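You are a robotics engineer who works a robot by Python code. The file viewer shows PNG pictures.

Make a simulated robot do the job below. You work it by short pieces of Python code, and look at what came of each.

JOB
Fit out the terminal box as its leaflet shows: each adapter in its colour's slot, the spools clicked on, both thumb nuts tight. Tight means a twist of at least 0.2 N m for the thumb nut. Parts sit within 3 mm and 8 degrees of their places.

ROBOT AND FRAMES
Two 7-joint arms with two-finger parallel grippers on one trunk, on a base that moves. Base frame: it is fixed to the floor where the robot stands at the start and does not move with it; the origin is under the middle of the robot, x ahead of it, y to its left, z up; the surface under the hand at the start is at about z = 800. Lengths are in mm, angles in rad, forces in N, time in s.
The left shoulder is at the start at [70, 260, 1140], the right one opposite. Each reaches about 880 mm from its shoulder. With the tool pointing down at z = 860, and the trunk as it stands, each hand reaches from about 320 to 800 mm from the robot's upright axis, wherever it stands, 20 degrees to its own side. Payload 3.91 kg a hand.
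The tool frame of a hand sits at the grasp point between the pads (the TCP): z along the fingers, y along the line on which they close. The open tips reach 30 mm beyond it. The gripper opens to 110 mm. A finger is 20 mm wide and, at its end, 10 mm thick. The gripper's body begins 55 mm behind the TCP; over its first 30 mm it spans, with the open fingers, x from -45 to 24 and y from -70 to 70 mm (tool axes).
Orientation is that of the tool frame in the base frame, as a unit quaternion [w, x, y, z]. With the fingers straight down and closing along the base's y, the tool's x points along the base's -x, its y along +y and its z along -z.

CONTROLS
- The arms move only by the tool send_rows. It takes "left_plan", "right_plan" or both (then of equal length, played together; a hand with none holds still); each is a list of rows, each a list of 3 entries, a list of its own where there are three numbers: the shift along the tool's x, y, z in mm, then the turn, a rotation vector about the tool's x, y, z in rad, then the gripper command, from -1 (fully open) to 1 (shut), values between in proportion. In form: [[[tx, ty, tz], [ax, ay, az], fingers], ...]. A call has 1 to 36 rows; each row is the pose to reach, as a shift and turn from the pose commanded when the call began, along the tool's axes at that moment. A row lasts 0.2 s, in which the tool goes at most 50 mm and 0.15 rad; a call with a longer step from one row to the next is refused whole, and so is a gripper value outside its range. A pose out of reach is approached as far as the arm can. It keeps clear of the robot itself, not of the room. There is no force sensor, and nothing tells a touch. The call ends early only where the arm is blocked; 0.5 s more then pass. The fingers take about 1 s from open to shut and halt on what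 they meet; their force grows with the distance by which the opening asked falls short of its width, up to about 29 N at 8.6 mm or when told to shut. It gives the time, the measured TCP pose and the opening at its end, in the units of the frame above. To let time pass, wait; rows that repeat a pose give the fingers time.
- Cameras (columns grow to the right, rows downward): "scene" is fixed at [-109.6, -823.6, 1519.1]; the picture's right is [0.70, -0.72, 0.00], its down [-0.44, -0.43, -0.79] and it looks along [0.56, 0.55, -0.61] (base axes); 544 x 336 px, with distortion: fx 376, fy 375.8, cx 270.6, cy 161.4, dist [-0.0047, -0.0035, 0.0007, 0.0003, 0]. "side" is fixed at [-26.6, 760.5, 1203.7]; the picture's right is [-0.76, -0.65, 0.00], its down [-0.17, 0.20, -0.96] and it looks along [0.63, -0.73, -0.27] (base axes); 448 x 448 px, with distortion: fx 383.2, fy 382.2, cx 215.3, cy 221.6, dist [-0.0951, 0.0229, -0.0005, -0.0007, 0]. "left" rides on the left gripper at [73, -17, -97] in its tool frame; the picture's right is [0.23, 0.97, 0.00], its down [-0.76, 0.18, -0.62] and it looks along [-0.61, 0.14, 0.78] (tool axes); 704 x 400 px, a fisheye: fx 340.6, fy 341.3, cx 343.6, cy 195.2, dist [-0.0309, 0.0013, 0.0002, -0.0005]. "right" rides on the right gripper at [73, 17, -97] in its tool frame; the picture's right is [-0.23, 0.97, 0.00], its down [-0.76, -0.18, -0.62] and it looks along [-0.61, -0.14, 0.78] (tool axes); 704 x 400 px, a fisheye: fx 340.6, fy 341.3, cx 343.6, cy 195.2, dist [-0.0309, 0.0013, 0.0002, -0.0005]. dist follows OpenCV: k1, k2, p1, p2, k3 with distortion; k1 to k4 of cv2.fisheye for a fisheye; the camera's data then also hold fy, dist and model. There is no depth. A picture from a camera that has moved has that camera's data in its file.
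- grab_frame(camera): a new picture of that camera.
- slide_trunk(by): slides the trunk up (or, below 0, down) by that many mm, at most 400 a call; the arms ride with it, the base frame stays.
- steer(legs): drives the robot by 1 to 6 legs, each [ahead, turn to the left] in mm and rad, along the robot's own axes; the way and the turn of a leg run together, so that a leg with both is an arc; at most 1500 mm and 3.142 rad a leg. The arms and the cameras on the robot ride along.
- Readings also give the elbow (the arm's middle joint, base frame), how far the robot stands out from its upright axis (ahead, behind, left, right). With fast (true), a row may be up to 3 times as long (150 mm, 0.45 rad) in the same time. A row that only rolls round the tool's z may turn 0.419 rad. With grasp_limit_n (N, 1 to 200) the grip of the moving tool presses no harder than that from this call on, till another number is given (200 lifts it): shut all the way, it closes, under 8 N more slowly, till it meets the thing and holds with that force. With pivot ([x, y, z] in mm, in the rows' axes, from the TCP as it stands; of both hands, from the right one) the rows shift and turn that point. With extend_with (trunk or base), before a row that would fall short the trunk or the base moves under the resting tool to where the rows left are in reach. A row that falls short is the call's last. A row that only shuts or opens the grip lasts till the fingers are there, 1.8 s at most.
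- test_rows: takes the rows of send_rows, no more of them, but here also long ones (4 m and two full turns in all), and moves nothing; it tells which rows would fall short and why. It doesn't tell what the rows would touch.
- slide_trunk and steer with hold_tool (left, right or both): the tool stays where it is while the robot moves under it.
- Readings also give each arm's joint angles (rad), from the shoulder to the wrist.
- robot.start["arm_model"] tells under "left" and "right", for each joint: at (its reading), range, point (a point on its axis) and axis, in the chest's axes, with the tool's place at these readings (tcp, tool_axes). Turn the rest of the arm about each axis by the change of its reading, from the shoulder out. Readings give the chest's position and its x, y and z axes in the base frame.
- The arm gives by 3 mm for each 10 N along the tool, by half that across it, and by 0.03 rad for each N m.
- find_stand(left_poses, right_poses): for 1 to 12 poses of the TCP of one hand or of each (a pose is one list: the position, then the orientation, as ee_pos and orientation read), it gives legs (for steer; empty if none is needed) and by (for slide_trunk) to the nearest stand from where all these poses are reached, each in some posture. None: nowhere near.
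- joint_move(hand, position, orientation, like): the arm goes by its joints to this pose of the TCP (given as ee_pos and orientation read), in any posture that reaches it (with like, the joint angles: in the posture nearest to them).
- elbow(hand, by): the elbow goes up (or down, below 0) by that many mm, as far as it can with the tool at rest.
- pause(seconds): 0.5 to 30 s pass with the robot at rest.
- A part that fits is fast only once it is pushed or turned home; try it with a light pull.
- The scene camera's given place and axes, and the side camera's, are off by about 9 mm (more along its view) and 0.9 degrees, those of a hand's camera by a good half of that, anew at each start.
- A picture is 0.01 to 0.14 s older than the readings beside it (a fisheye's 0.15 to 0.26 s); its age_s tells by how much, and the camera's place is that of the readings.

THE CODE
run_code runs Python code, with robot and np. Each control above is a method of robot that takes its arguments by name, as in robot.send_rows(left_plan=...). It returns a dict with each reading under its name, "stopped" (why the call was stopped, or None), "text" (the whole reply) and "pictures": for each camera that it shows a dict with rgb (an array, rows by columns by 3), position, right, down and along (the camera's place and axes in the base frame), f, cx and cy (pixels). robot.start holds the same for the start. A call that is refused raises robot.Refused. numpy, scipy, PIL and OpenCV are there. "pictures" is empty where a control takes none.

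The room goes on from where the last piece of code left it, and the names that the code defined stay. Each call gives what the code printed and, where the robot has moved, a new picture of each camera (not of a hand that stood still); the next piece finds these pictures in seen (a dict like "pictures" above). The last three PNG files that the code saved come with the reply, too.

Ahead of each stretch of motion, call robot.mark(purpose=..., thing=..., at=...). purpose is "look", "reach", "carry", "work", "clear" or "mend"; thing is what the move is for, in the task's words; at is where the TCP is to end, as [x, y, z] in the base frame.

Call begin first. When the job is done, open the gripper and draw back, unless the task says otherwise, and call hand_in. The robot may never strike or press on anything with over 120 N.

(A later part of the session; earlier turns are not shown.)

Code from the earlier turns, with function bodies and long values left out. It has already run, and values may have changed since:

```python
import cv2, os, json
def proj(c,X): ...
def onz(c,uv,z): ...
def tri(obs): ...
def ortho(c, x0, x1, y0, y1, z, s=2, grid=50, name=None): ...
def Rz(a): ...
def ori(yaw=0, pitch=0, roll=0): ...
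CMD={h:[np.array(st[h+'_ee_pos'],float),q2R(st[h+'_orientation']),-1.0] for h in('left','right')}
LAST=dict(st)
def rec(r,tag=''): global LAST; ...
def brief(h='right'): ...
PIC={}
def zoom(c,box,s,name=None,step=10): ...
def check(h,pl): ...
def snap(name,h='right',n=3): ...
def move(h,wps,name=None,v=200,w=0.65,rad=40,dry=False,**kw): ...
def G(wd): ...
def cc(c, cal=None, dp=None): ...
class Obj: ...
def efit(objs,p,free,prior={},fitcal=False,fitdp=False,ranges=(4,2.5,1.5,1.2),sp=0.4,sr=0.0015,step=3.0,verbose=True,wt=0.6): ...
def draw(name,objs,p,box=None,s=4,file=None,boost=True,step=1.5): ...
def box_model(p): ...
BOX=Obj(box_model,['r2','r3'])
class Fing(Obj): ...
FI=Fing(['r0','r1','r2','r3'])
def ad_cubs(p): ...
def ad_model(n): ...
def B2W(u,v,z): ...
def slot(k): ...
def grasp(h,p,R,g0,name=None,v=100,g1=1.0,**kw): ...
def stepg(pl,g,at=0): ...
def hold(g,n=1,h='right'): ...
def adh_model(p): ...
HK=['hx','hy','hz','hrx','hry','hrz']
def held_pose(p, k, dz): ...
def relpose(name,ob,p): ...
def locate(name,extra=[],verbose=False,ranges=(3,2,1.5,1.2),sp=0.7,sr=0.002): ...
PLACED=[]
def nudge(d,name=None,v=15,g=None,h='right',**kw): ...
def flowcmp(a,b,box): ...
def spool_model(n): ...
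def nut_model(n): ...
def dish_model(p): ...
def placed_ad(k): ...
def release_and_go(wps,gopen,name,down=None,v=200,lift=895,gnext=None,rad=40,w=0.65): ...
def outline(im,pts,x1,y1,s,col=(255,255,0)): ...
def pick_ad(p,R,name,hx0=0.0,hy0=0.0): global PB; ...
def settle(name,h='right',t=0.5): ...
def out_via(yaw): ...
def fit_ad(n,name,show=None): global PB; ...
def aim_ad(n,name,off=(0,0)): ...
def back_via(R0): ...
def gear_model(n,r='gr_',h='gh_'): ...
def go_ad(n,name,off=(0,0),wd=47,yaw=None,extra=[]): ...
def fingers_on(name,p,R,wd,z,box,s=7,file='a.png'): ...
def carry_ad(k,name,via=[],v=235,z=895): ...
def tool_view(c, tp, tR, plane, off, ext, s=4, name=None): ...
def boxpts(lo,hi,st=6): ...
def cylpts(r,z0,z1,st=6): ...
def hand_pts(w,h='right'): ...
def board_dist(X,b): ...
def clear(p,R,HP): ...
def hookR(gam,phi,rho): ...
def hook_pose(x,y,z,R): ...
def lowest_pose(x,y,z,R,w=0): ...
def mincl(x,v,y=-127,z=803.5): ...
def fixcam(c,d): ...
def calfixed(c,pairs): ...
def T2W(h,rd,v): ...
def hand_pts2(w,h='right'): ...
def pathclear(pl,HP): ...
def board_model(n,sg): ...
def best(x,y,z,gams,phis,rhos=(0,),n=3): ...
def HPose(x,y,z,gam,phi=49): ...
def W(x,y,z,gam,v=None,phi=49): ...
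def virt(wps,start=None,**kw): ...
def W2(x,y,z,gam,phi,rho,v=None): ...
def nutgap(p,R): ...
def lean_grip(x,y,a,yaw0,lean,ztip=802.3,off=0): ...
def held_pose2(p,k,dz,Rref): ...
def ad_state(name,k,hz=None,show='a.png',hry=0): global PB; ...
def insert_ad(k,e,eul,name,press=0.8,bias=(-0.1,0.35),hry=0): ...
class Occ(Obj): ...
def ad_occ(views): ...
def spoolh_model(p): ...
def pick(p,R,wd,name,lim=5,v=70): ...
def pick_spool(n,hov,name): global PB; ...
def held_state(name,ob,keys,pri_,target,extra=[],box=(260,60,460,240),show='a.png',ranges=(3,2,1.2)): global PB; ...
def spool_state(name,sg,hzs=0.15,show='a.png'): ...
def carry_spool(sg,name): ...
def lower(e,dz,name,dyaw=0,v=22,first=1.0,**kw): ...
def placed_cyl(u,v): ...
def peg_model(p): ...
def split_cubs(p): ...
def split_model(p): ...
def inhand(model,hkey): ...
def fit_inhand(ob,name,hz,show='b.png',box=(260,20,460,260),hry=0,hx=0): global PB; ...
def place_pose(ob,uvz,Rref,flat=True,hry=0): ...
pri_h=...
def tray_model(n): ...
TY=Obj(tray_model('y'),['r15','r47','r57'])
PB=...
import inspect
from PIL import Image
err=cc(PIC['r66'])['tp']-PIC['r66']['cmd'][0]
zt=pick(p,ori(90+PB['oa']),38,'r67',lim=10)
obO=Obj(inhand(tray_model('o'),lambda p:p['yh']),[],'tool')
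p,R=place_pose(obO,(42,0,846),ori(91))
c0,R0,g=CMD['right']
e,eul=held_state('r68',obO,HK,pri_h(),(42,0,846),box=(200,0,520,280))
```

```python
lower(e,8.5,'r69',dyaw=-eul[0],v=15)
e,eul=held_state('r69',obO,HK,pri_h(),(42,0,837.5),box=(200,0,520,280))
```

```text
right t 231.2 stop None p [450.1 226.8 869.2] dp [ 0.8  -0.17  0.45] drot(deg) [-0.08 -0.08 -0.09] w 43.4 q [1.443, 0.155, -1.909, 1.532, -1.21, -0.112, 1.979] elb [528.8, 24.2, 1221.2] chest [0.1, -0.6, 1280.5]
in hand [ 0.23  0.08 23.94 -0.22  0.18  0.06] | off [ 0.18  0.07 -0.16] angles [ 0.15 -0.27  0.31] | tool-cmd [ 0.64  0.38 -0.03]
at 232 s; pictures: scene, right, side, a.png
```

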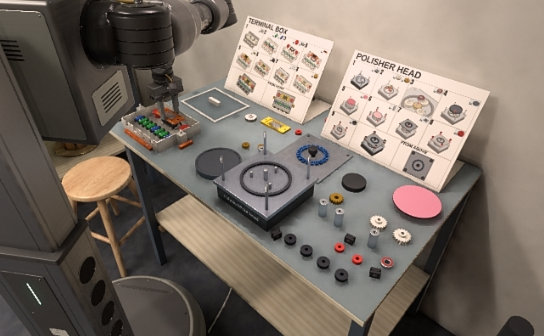

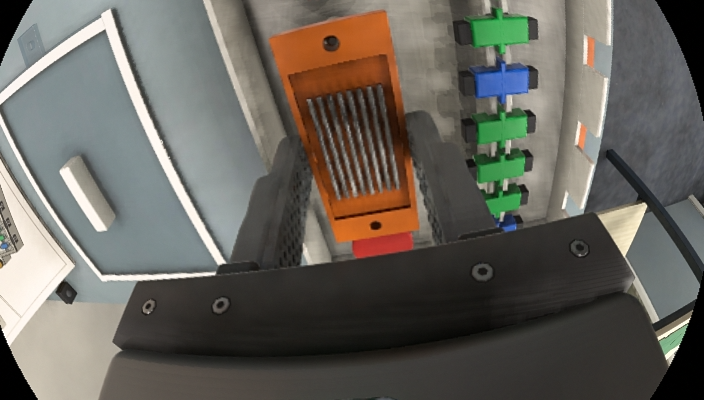

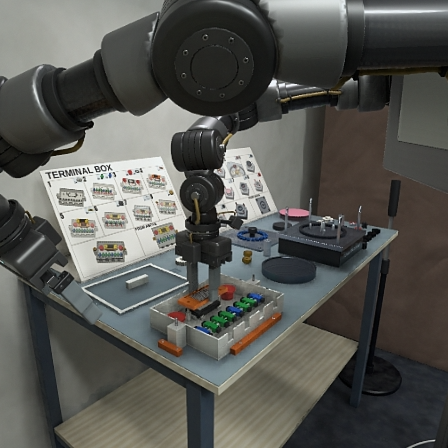

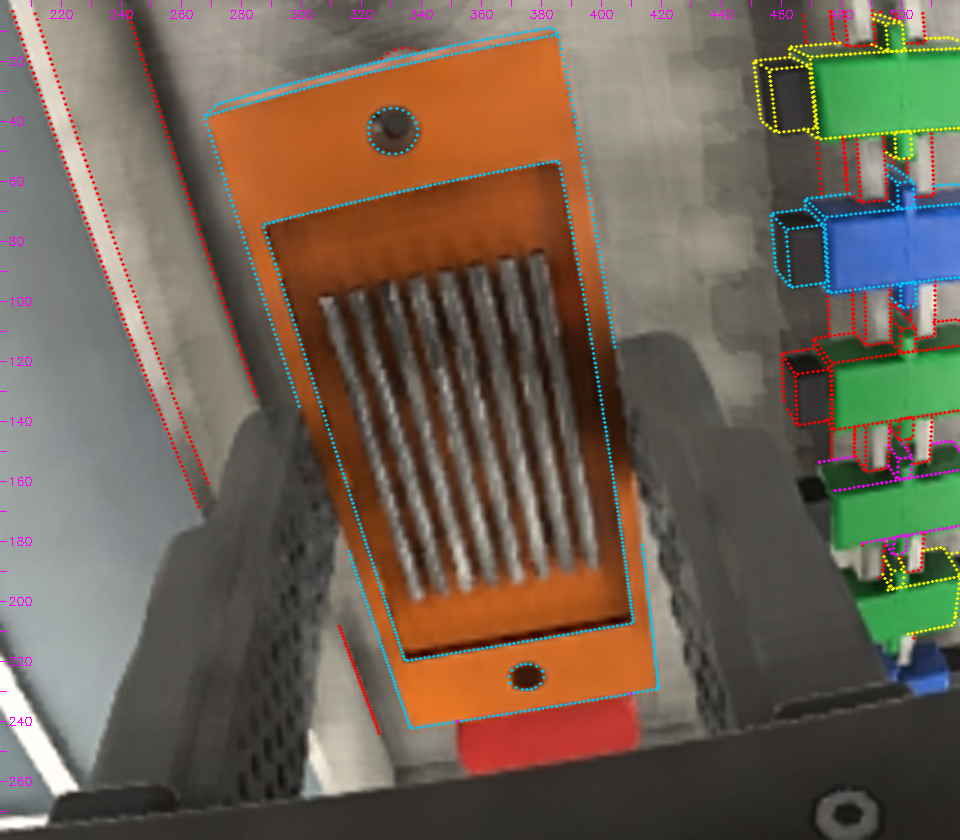

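```python
lower(e*0.5,16.6,'r70',v=25)
e,eul=held_state('r70',obO,HK,pri_h(0.5),(42,0,821.4),box=(200,0,520,280))
```

```text
right t 233.2 stop None p [450.  228.4 853.6] dp [0.79 1.47 1.45] drot(deg) [-0.08 -0.08 -0.09] w 43.4 q [1.438, 0.145, -1.948, 1.513, -1.171, -0.108, 1.974] elb [526.7, 30.8, 1214.1] chest [-0.9, 1.3, 1274.4]
in hand [ 0.24  0.11 23.86 -0.12 -0.07  0.07] | off [0.01 0.45 0.38] angles [ 0.17 -0.1   0.09] | tool-cmd [0.52 0.79 0.92]
at 234 s; pictures: scene, right, side, a.png
```

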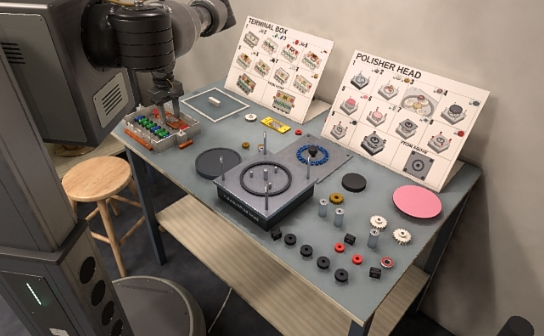

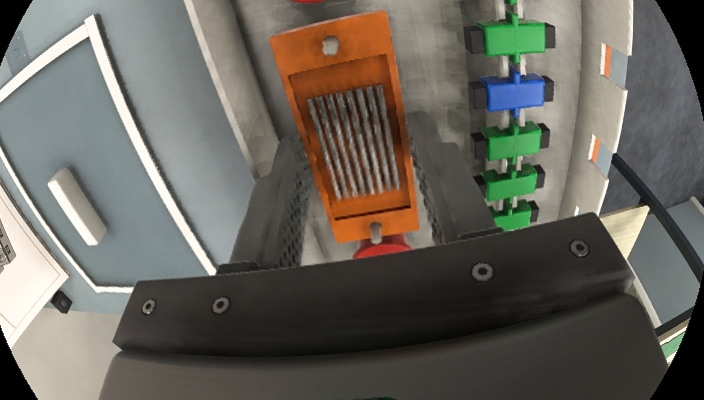

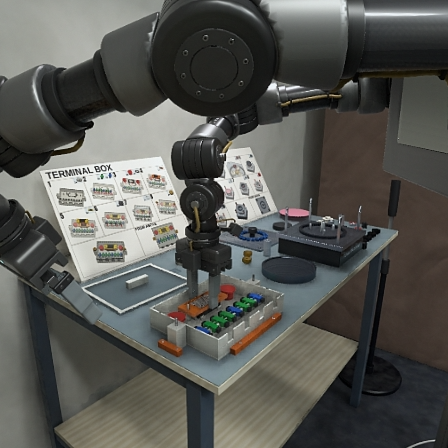

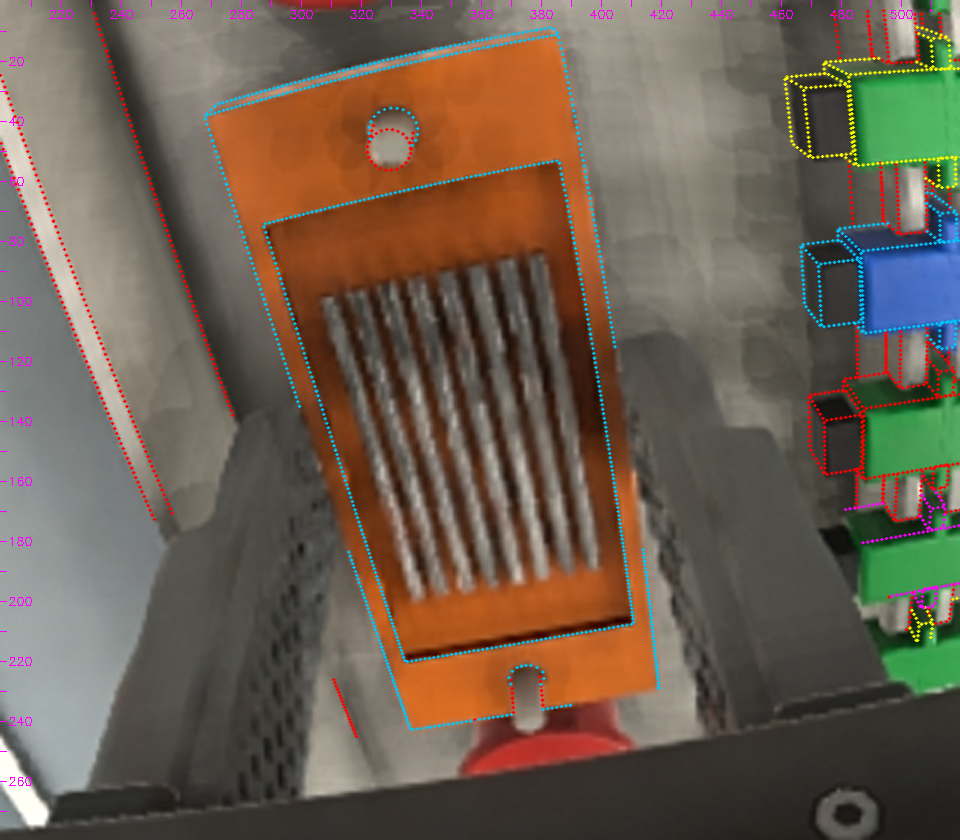

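```python
PB.update(pox=B2W(42,0,0)[0],poy=B2W(42,0,0)[1])
def placed_tray(z):
    def m(p):
        o=dict(tray_model('o')(p)); o.update(R=Rz(p['byaw']),t=B2W(42,0,z)); return o
    return m
PLACED.append(Obj(placed_tray(821.5),[]))
tgt=[PB['yx'],PB['yy'],856.3]
robot.mark(purpose='reach',thing='yellow tray',at=[PB['yx'],PB['yy'],832.3])
R=ori(90+PB['ya'])
release_and_go([((560,120,900),R,0),((tgt[0],tgt[1],890),R,0),(tgt,R,0,110)],G(51),None,down=[0,-0.4,-0.6],v=230,lift=890)
settle('r71')
TY.views=['r71']
PB=efit([TY],PB,['yx','yy','ya'],ranges=(5,3,2,1.2))
draw('r71',[TY],PB,(200,0,520,280),3,'a.png');
```

```text
right t 237.7 stop None p [707.7 -36.6 855.4] dp [-0.61  1.12 -0.9 ] drot(deg) [-0.08 -0.08  0.22] w 51.6 q [1.491, 0.771, -2.079, 1.279, -1.014, 0.099, 1.15] elb [586.8, -199.8, 1242.1] chest [-0.8, -0.3, 1280.6]
yx=708.21(0.02) yy=-36.11(0.03) ya=1.24(0.04)
fit [('r71', 369, 0.18)]
at 238 s; pictures: scene, right, side, a.png
```

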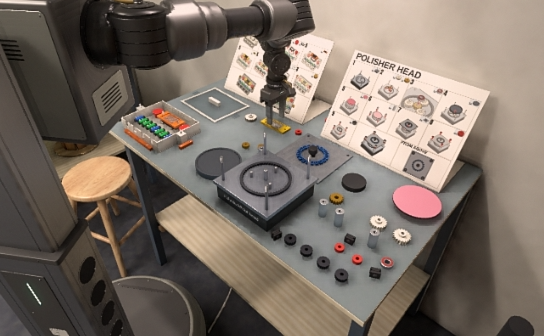

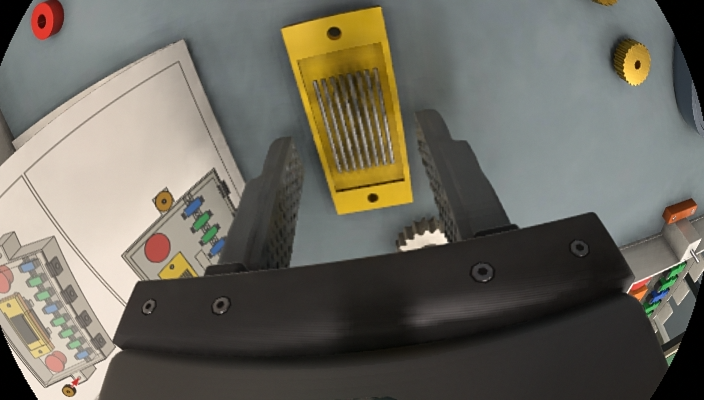

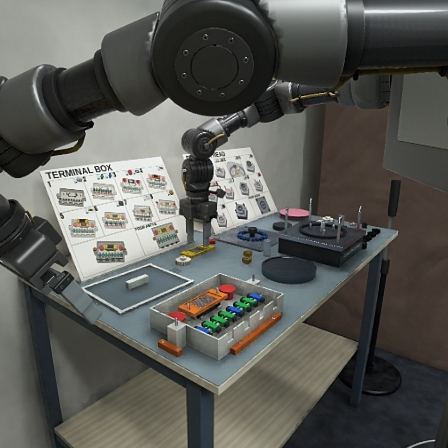

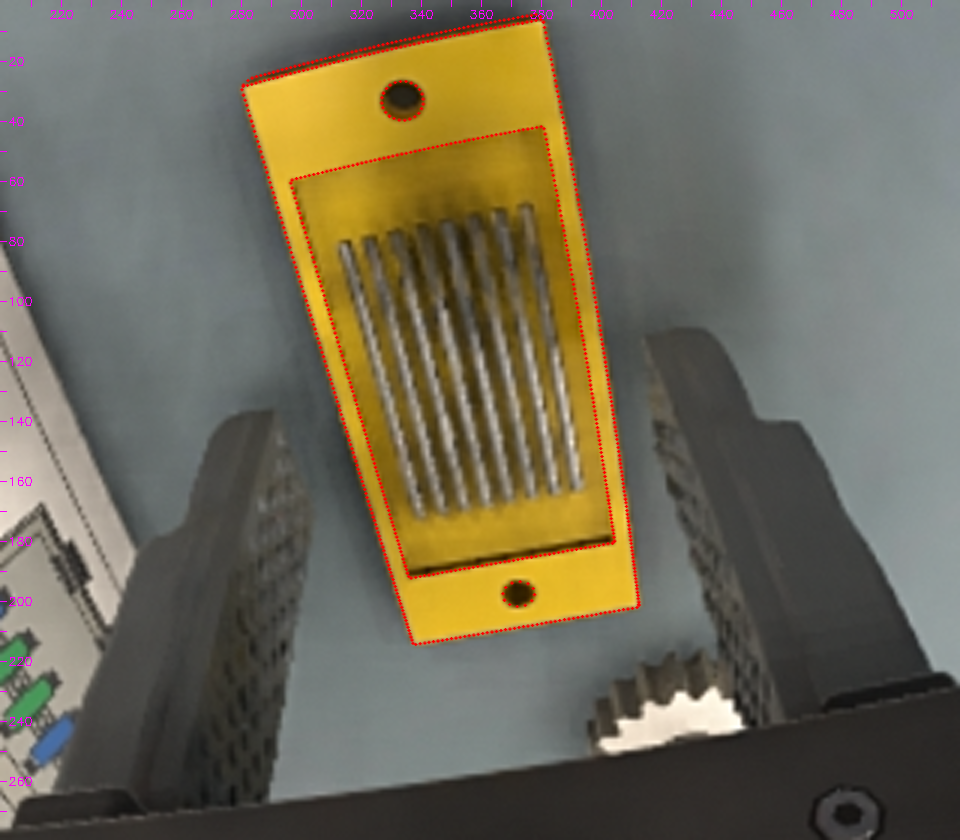

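```python
err=cc(PIC['r71'])['tp']-PIC['r71']['cmd'][0]
p=[PB['yx']-err[0],PB['yy']-err[1],832.5]
zt=pick(p,ori(90+PB['ya']),38,'r72',lim=10)
print(zt)
obY=Obj(inhand(tray_model('y'),lambda p:p['yh']),[],'tool')
fit_inhand(obY,'r72',zt-PB['z0']-PB['yh'],show=None)
if abs(LAST['right_width']-43.5)<1.5 and abs(PB['hx'])<3:
    p,R=place_pose(obO,(42,0,846),ori(91))
    robot.mark(purpose='carry',thing='yellow tray',at=[float(p[0]),float(p[1]),float(p[2]-17)])
    c0,R0,g=CMD['right']
    move('right',[((c0[0],c0[1],885),R0,g,130),((560,120,905),R,g),((p[0],p[1],900),R,g),(p,R,g,90)],v=220)
    settle('r73')
    e,eul=held_state('r73',obY,HK,pri_h(),(42,0,846),box=(200,0,520,280))
```

```text
right t 240.5 stop None p [708.3 -36.8 832.1] dp [ 0.11  0.48 -0.4 ] drot(deg) [-0.08  0.08  0.06] w 43.3 q [1.438, 0.749, -2.075, 1.222, -0.977, 0.099, 1.134] elb [584.9, -192.0, 1224.0] chest [-1.0, 0.0, 1280.6]
832.0294103042041
hx=-0.26(0.03) hy=0.13(0.02) hz=24.01(0.09) hrx=0.07(0.22) hry=-0.04(0.10) hrz=-0.01(0.03)
fit [('r72', 517, 0.22)]
right t 244.1 stop None p [450.5 227.8 876.5] dp [ 0.74  1.11 -0.94] drot(deg) [-0.24  0.08  0.17] w 43.3 q [1.456, 0.159, -1.901, 1.546, -1.222, -0.103, 1.993] elb [530.7, 25.1, 1226.4] chest [0.1, -0.1, 1278.9]
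in hand [-0.15  0.09 23.99  0.1  -0.04  0.04] | off [ 0.52  0.05 -0.16] angles [-0.1   0.11  0.08] | tool-cmd [ 0.46  0.22 -0.18]
at 245 s; pictures: scene, right, side, a.png
```

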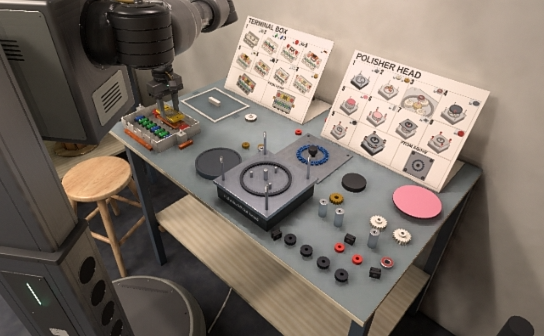

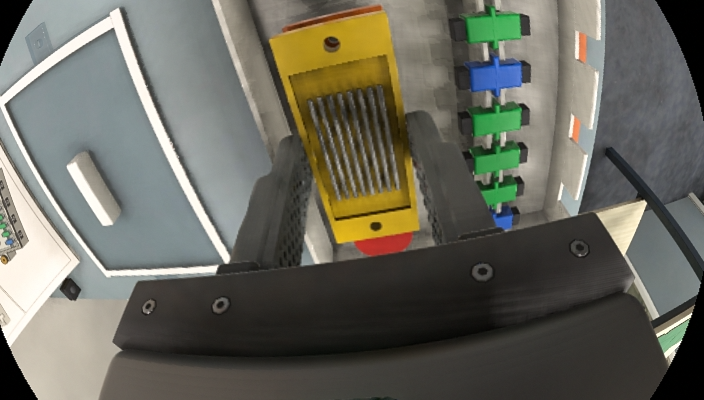

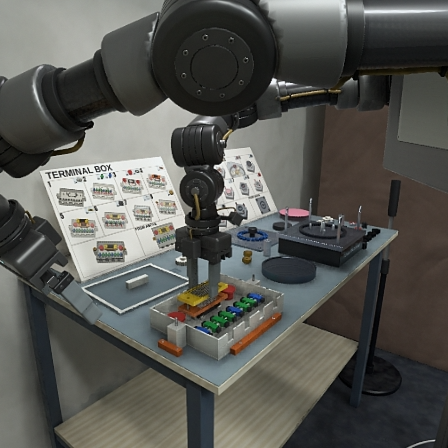

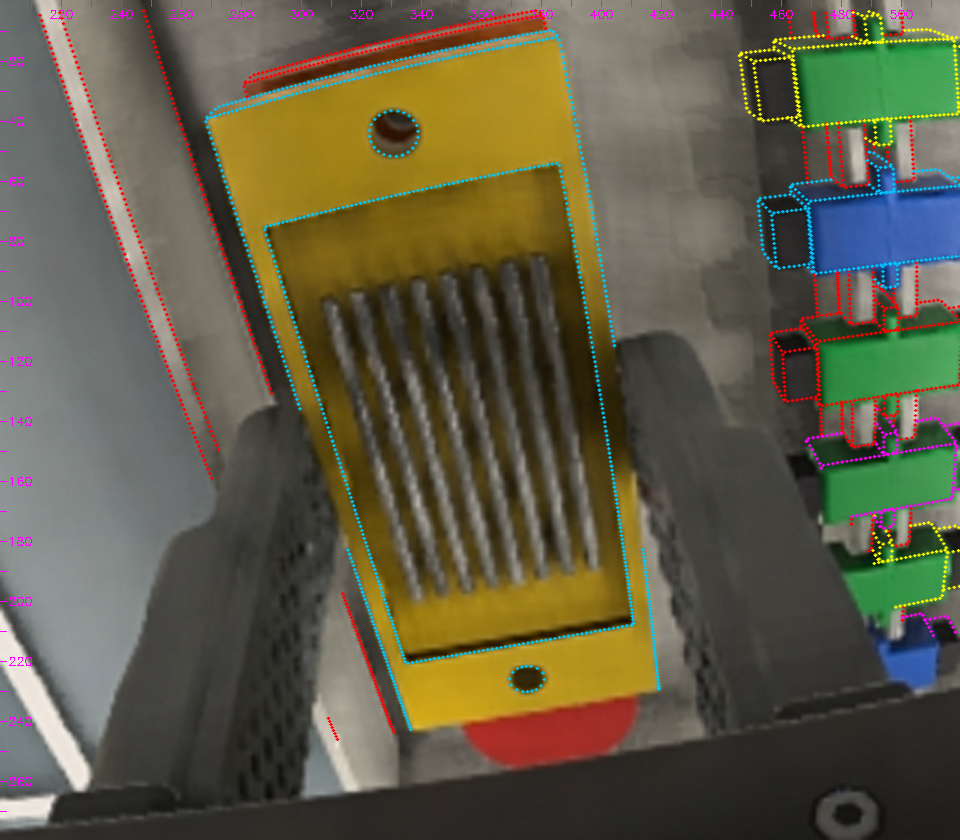

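```python
lower(e+[0.12,0.05,0],17.2,'r74',dyaw=-eul[0]*0.5,v=16)
e,eul=held_state('r74',obY,HK,pri_h(0.6),(42,0,829.2),box=(200,0,520,280))
```

```text
right t 246.3 stop None p [448.6 227.2 861.3] dp [-0.52  0.61  1.06] drot(deg) [-0.08  0.08  0.12] w 43.3 q [1.443, 0.15, -1.934, 1.525, -1.185, -0.106, 1.983] elb [528.4, 31.0, 1217.9] chest [0.8, 0.9, 1278.2]
in hand [-0.32  0.09 24.27  0.   -0.22 -0.01] | off [-0.46  0.49  0.34] angles [ 0.01 -0.11 -0.03] | tool-cmd [0.2 0.6 1. ]
at 247 s; pictures: scene, right, side, a.png
```

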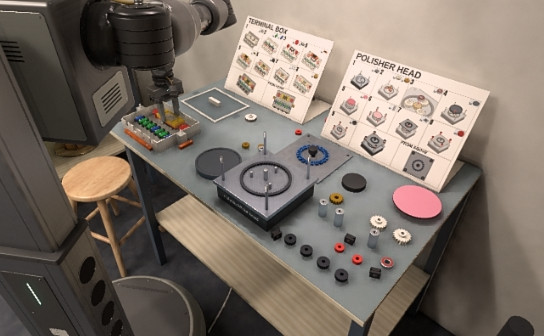

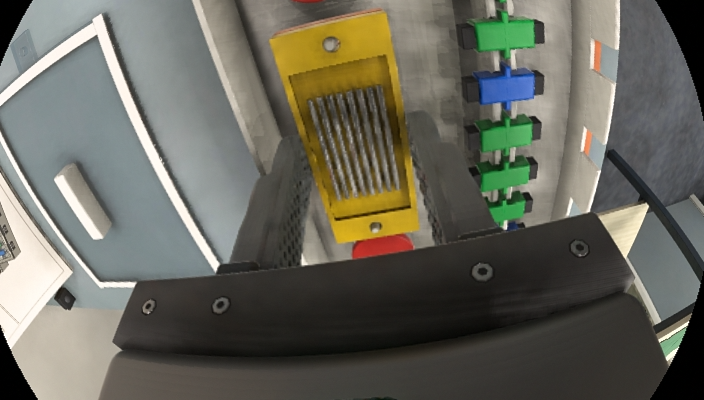

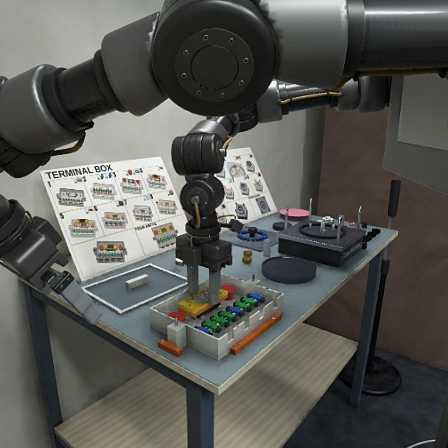

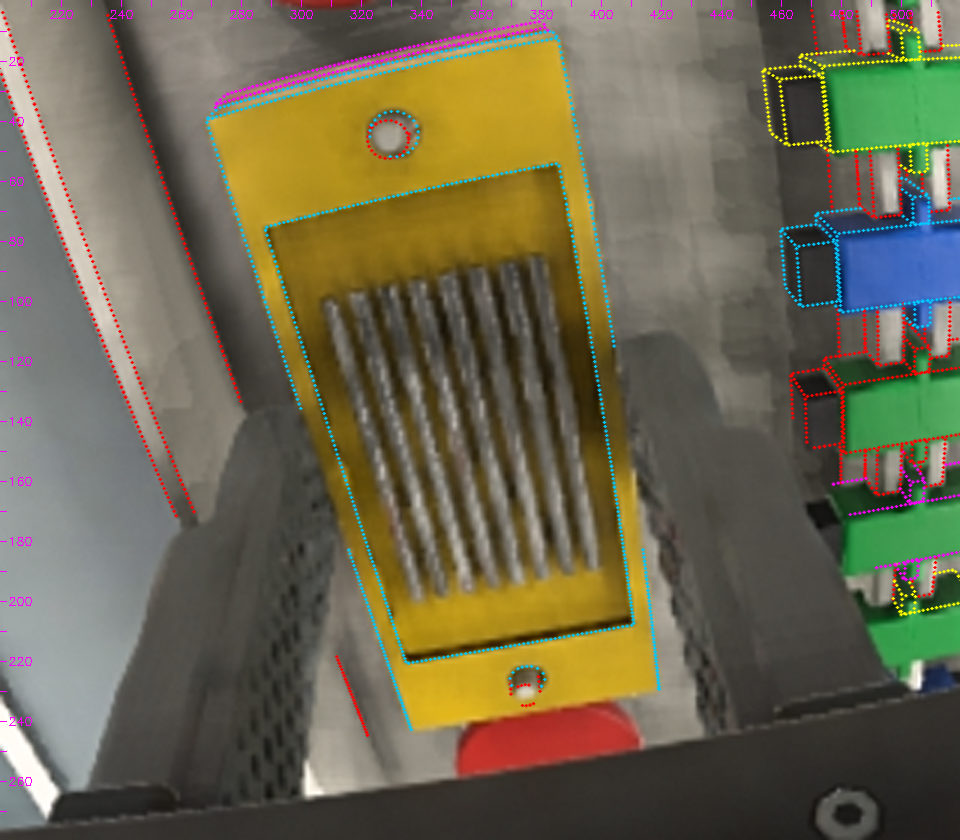

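```python
PLACED.append(Obj(placed_tray(829.5),[]))
GR={'k1':(455,-532),'k2':(415,-628),'k3':(345,-395),'k4':(860,360)}
vis={k:[] for k in GR}
for n,c in PIC.items():
    try: c2=cc(c)
    except Exception as ex: continue
    H,W=c['rgb'].shape[:2]
    for k,(x,y) in GR.items():
        X=np.array([x,y,812.]); d=X-np.array(c2['position'])
        if d@np.array(c2['along'])<=0: continue
        uv=proj(c2,X[None])[0]
        if 8<uv[0]<W-8 and 8<uv[1]<H-8 and np.linalg.norm(d)<520: vis[k].append((round(float(np.linalg.norm(d))),n,int(uv[0]),int(uv[1])))
for k in vis: print(k,sorted(vis[k])[:22])
```

```text
k1 [(171, 'r30', 166, 181), (178, 'r34', 452, 232), (178, 'r35', 451, 232), (194, 'r29', 188, 164), (196, 'r33', 444, 202), (221, 'r26', 496, 276), (233, 'r39', 225, 298), (234, 'r25', 483, 247), (245, 'r22', 582, 248), (248, 'r38', 235, 270), (267, 'r21', 551, 226), (461, 'r0', 259, 30)]
k2 [(154, 'r39', 245, 176), (175, 'r38', 259, 148), (197, 'r34', 266, 269), (197, 'r35', 266, 269), (213, 'r33', 275, 239), (219, 'r30', 24, 117), (239, 'r29', 54, 116), (286, 'r26', 604, 269), (292, 'r22', 683, 189), (295, 'r25', 590, 246), (311, 'r21', 649, 180), (493, 'r0', 187, 27)]
k3 [(330, 'r26', 345, 373), (338, 'r39', 384, 375), (340, 'r25', 342, 350), (348, 'r38', 385, 352), (377, 'r22', 500, 362), (391, 'r21', 476, 342)]
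k4 [(484, 'r65', 47, 310), (487, 'r64', 50, 305), (489, 'r70', 51, 301), (492, 'r74', 55, 298), (493, 'r69', 56, 292), (496, 'r68', 62, 289), (496, 'r73', 61, 288)]
at 247 s; pictures: none, as the robot has not moved
```

```python
def crop(n,X,r=30,s=6,gam=0.55):
    c=cc(PIC[n]); u,v=proj(c,np.array([X],float))[0]; u,v=int(u),int(v)
    im=np.pad(c['rgb'],((r,r),(r,r),(0,0)))[v:v+2*r,u:u+2*r]
    im=(255*(im/255.)**gam).astype(np.uint8)
    im=cv2.resize(im,None,fx=s,fy=s,interpolation=cv2.INTER_CUBIC).copy(); cv2.putText(im,n,(4,16),0,0.55,(255,0,255),2); return im
r1=np.hstack([crop(n,(455,-532,812),40,4) for n in['r30','r34','r29','r33']])
r2=np.hstack([crop(n,(415,-628,812),40,4) for n in['r39','r38','r34','r33']])
r3=np.hstack([crop(n,(345,-395,812),40,4) for n in['r26','r25','r22','r21']])
Image.fromarray(np.vstack([r1,r2,r3])).save('a.png')
print([ (n,PIC[n]['rgb'].shape) for n in PIC if n[0] in 'sdl'])
```

```text
[('l0', (400, 704, 3)), ('s0', (336, 544, 3)), ('d0', (448, 448, 3)), ('l1', (400, 704, 3)), ('s1', (336, 544, 3)), ('d1', (448, 448, 3)), ('l2', (400, 704, 3)), ('d2', (448, 448, 3)), ('s2', (336, 544, 3)), ('l3', (400, 704, 3))]
at 247 s; pictures: a.png
```

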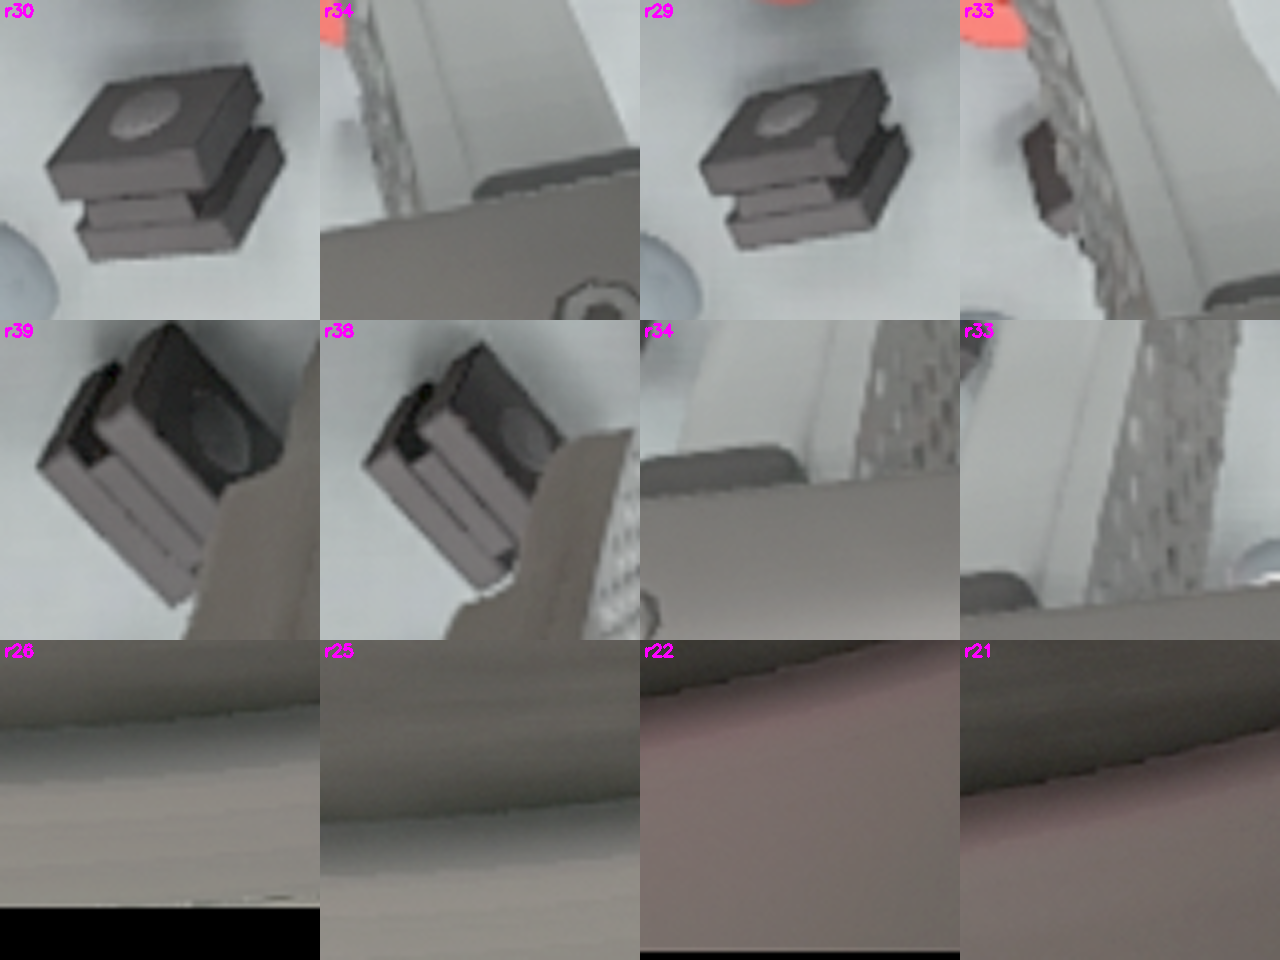

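```python
def vcirc(x,z,r,n=12):
    a=np.linspace(0,2*np.pi,n+1); P=np.c_[np.full(n+1,x),r*np.cos(a),z+r*np.sin(a)]; return (P[:-1],P[1:])
def grom_model(n):
    def m(p):
        w,t,g,c,h=p['kw']/2,p['kt'],p['kg']/2,p['kc']/2,p['kh']
        return dict(R=Rz(p[n+'a']),t=[p[n+'x'],p[n+'y'],p['z0']],cubs=[[g,g+t,-w,w,0,h],[-g-t,-g,-w,w,0,h],[-g,g,-c,c,p['kb'],p['kch']]],extra=[vcirc(g+t+0.05,p['kz'],p['kr']),vcirc(-g-t-0.05,p['kz'],p['kr'])])
    return m
PB.update(kw=22,kt=4.5,kg=3.6,kc=16,kh=22,kb=3,kch=22,kz=12,kr=5,k1x=455,k1y=-532,k1a=8,k2x=415,k2y=-628,k2a=25)
for n in ['r30','r29','r39','r38']:
    c=cc(PIC[n]); print(n,c['tp'],c['position'])
def px(n,X0,r,s,pts,z):
    c=cc(PIC[n]); u,v=proj(c,np.array([X0],float))[0]; u,v=int(u),int(v)
    return [onz(c,(u-r+(a+.5)/s-.5,v-r+(b+.5)/s-.5),z) for a,b in pts]
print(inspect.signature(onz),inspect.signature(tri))
for z in (821,823,825):
    print(z,np.round(px('r30',(455,-532,812),40,4,[(47,166),(195,150),(237,247),(91,261)],z),1).tolist())
    print(z,np.round(px('r29',(455,-532,812),40,4,[(700-640,164),(835-640,143),(870-640,228),(741-640,249)],z),1).tolist())
print(np.round(px('r30',(455,-532,812),40,4,[(248,65),(108,84),(286,158)],801),1).tolist())
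print(np.round(px('r38',(415,-628,812),40,4,[(363-320,464-320),(483-320,596-320),(423-320,425-320)],823),1).tolist())
```

```text
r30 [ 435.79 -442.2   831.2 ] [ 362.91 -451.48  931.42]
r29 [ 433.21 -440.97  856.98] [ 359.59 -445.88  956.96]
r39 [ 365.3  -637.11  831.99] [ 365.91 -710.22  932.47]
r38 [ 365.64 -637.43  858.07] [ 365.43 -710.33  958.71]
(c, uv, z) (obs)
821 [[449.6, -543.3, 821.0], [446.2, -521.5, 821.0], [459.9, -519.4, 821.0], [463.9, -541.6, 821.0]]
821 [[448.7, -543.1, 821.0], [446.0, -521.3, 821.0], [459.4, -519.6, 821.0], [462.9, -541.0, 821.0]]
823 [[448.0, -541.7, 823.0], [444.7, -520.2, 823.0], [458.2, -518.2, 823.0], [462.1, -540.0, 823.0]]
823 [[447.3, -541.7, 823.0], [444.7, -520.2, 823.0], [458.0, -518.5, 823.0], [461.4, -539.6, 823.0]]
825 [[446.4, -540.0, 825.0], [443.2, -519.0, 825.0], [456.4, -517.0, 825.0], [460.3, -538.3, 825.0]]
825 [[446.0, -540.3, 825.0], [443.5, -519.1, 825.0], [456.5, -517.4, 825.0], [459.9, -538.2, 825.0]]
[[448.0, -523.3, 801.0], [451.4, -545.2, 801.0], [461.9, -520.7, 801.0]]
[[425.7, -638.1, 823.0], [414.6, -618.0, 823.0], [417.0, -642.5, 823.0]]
at 247 s; pictures: none, as the robot has not moved
```

```python
PB.update(kw=22,kt=5,kg=3.8,kc=16,kh=20,kb=0,kch=20,kz=10,kr=5,k1x=455.2,k1y=-532.2,k1a=9,k2x=417.5,k2y=-631.5,k2a=28)
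K1=Obj(grom_model('k1'),['r30','r29']); K2=Obj(grom_model('k2'),['r38','r39'])
PB=efit([K1,K2,FI] if False else [K1,K2],PB,['k1x','k1y','k1a','k2x','k2y','k2a'],ranges=(5,3,2),step=1.0)
PB=efit([K1,K2],PB,['k1x','k1y','k1a','k2x','k2y','k2a','kw','kt','kg','kc','kh','kch','kz','kr'],ranges=(2.5,2,1.5,1.2),step=0.8)
ims=[]
for n,ob in[('r30',K1),('r29',K1),('r39',K2),('r38',K2)]:
    c=cc(PIC[n]); k='k1' if ob is K1 else 'k2'; u,v=proj(c,np.array([[PB[k+'x'],PB[k+'y'],811]]))[0].astype(int)
    im=draw(n,[ob],PB,(u-40,v-40,u+40,v+40),7,step=1.2); ims.append((255*(im/255.)**0.55).astype(np.uint8))
Image.fromarray(np.vstack([np.hstack(ims[:2]),np.hstack(ims[2:])])).save('a.png')
```

```text
k1x=454.96(0.03) k1y=-531.92(0.04) k1a=7.96(0.19) k2x=415.48(0.03) k2y=-631.62(0.05) k2a=32.19(0.27)
fit [('r30', 512, 0.62), ('r29', 433, 0.53), ('r38', 357, 0.89), ('r39', 296, 0.67)]
k1x=456.54(0.05) k1y=-533.07(0.05) k1a=8.81(0.19) k2x=415.97(0.05) k2y=-630.55(0.07) k2a=30.75(0.27) kw=22.77(0.09) kt=5.34(0.04) kg=4.28(0.04) kc=15.22(0.19) kh=18.10(0.08) kch=18.05(0.08) kz=9.34(0.16) kr=5.05(0.10)
fit [('r30', 616, 0.26), ('r29', 428, 0.48), ('r38', 371, 0.32), ('r39', 345, 0.39)]
at 247 s; pictures: a.png
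```

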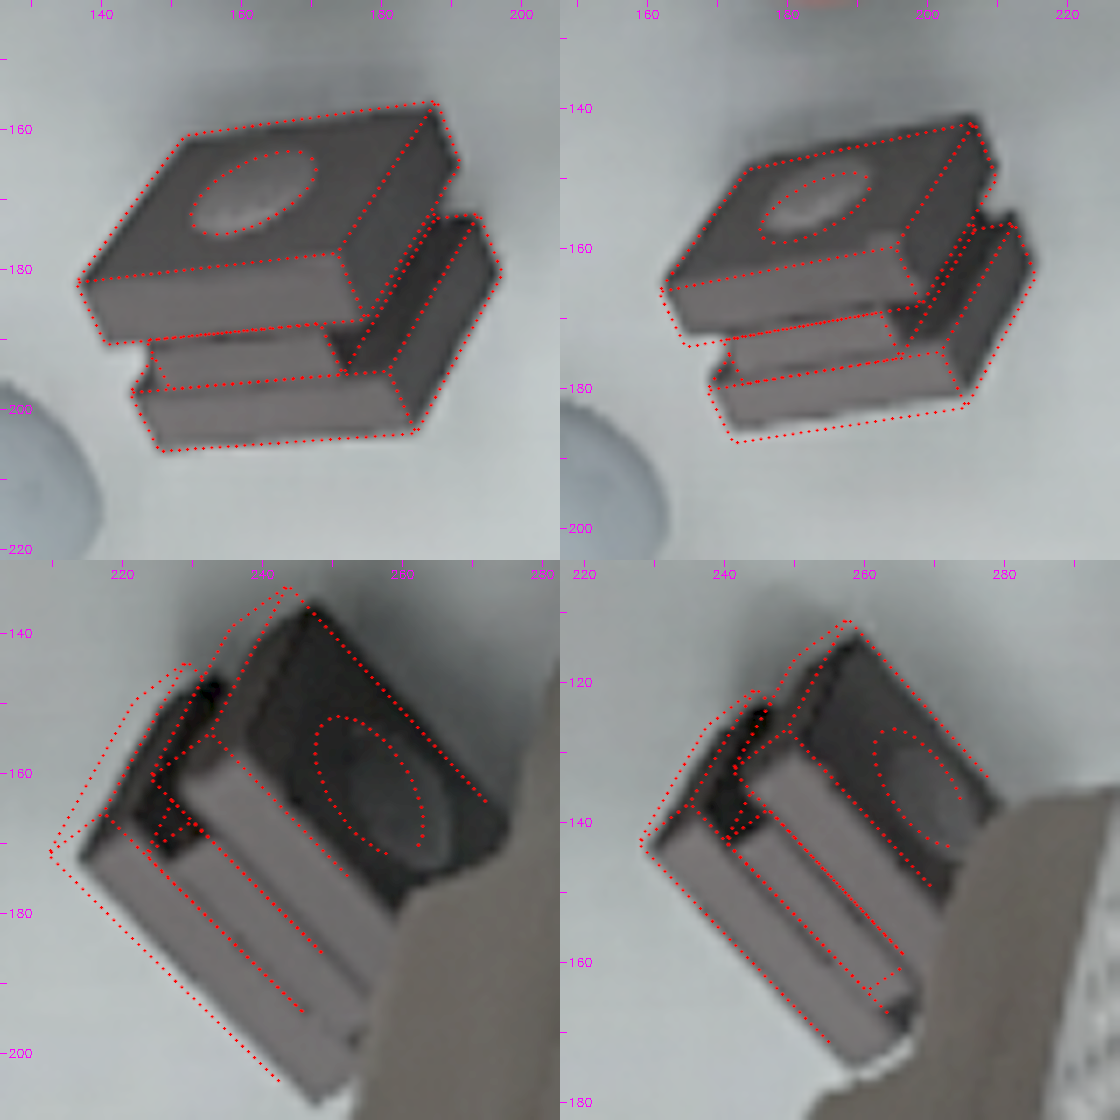

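```python
snap('s3','scene',n=12); snap('d3','side',n=12); snap('l4','left',n=8); snap('r74b','right',n=10)
PIC['r74b']['dp']=PIC['r74']['dp']
r1=np.hstack([crop('s3',(345,-395,812),16,10,0.6),crop('s3',(456,-533,812),16,10,0.6),crop('s3',(416,-630,812),16,10,0.6),crop('r74b',(860,360,812),20,8,0.5)])
r2=np.hstack([crop(n,(860,360,812),20,8,0.5) for n in['r73','r65','l2','l3']])
r3=np.hstack([crop(n,(860,360,812),20,8,0.5) for n in['d0','d3','l4','s3']])
Image.fromarray(np.vstack([r1,r2,r3])).save('a.png')
Image.fromarray(PIC['l4']['rgb']).resize((1408,800),Image.LANCZOS).save('b.png')
print(LAST.keys())
```

```text
dict_keys(['stopped', 'text', 'clock', 'left_ee_pos', 'left_orientation', 'left_width', 'left_joint angles', 'left_elbow', 'right_ee_pos', 'right_orientation', 'right_width', 'right_joint angles', 'right_elbow', 'trunk travel left (down, up)', 'robot x, y, heading', 'stands out', 'chest position', 'chest axes'])
at 247 s; pictures: a.png, b.png
```

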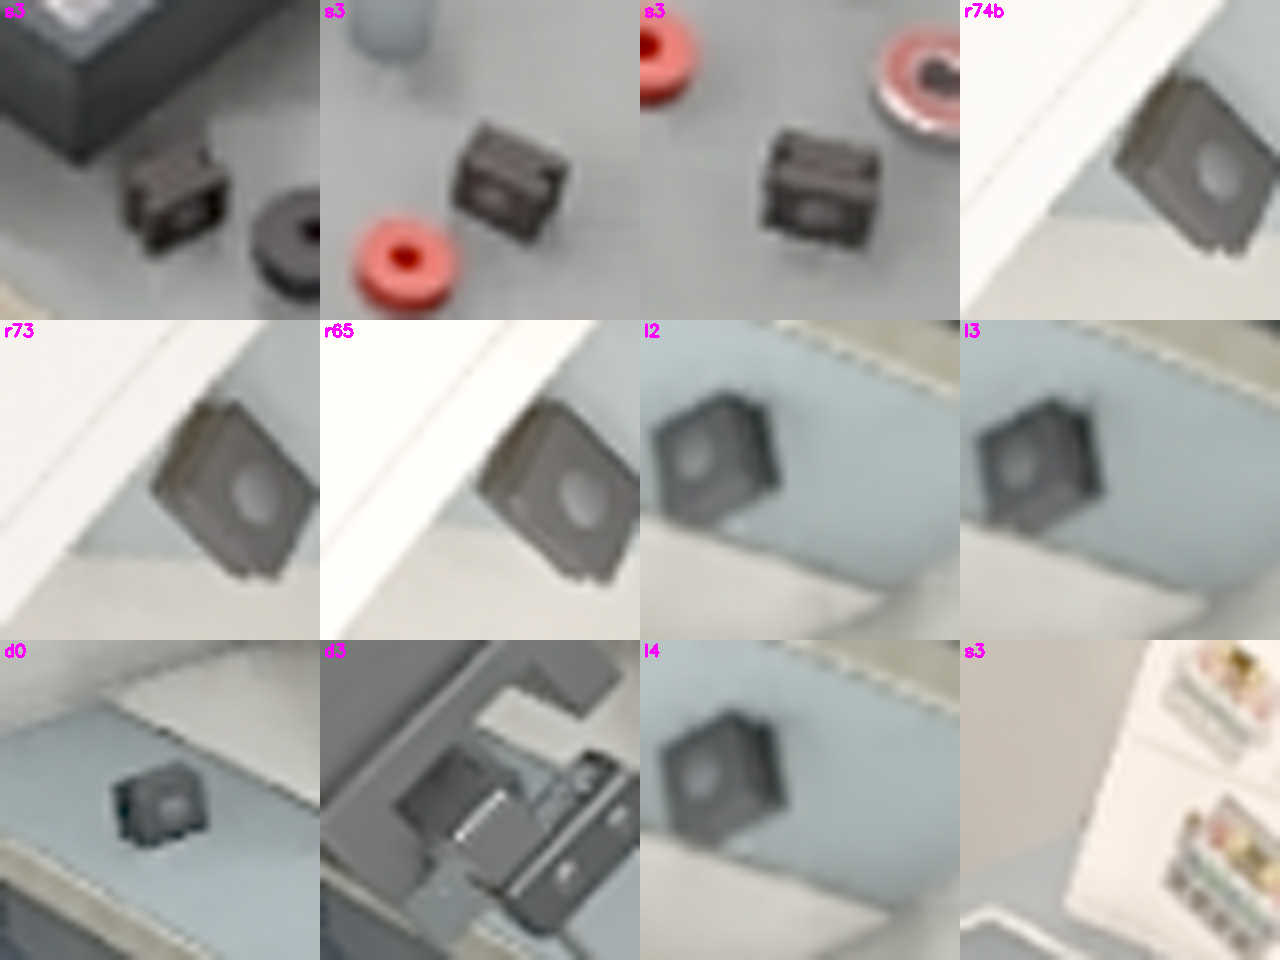

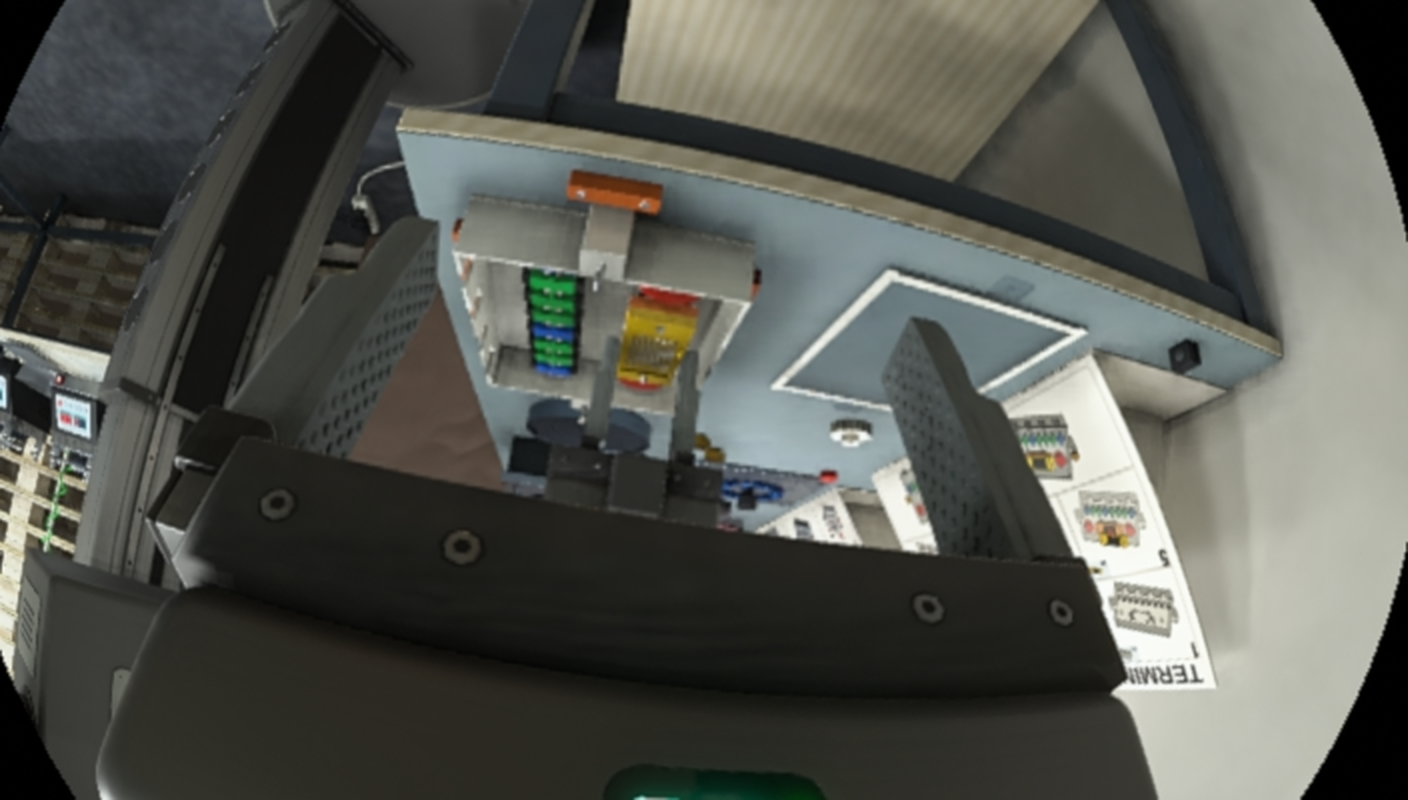

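```python
PB.update(kw=22.4,kt=5.2,kg=4.2,kc=15.4,kh=18,kch=18,kz=9.2,kr=5)
BOX.views=['l4']
for o in PLACED: o.views=['l4']
efit([BOX]+PLACED,PB,[],fitcal=True,ranges=(8,5,3,2,1.2))
draw('l4',[BOX]+PLACED,PB,(210,70,410,220),5,'a.png')
c=cc(PIC['r74b']); cl=cc(PIC['l4'])
print(onz(c,(57,299),810),onz(cl,(592.5,178),810))
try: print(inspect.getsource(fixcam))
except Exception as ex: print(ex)
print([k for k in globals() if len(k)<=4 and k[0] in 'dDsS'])
```

```text
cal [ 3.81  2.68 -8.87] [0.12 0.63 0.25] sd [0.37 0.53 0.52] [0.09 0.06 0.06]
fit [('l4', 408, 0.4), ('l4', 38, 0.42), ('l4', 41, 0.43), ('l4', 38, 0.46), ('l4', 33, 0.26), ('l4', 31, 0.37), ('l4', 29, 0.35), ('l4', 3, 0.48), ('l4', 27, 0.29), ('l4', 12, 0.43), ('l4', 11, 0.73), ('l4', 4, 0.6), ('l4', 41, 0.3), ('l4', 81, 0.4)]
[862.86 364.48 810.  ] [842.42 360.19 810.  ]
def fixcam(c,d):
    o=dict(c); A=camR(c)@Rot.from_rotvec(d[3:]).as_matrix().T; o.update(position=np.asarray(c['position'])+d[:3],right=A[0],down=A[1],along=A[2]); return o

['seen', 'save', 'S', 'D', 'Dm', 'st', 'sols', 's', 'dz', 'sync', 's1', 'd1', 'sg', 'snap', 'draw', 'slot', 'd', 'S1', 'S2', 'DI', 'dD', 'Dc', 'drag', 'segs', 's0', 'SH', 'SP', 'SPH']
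at 247 s; pictures: a.png
```

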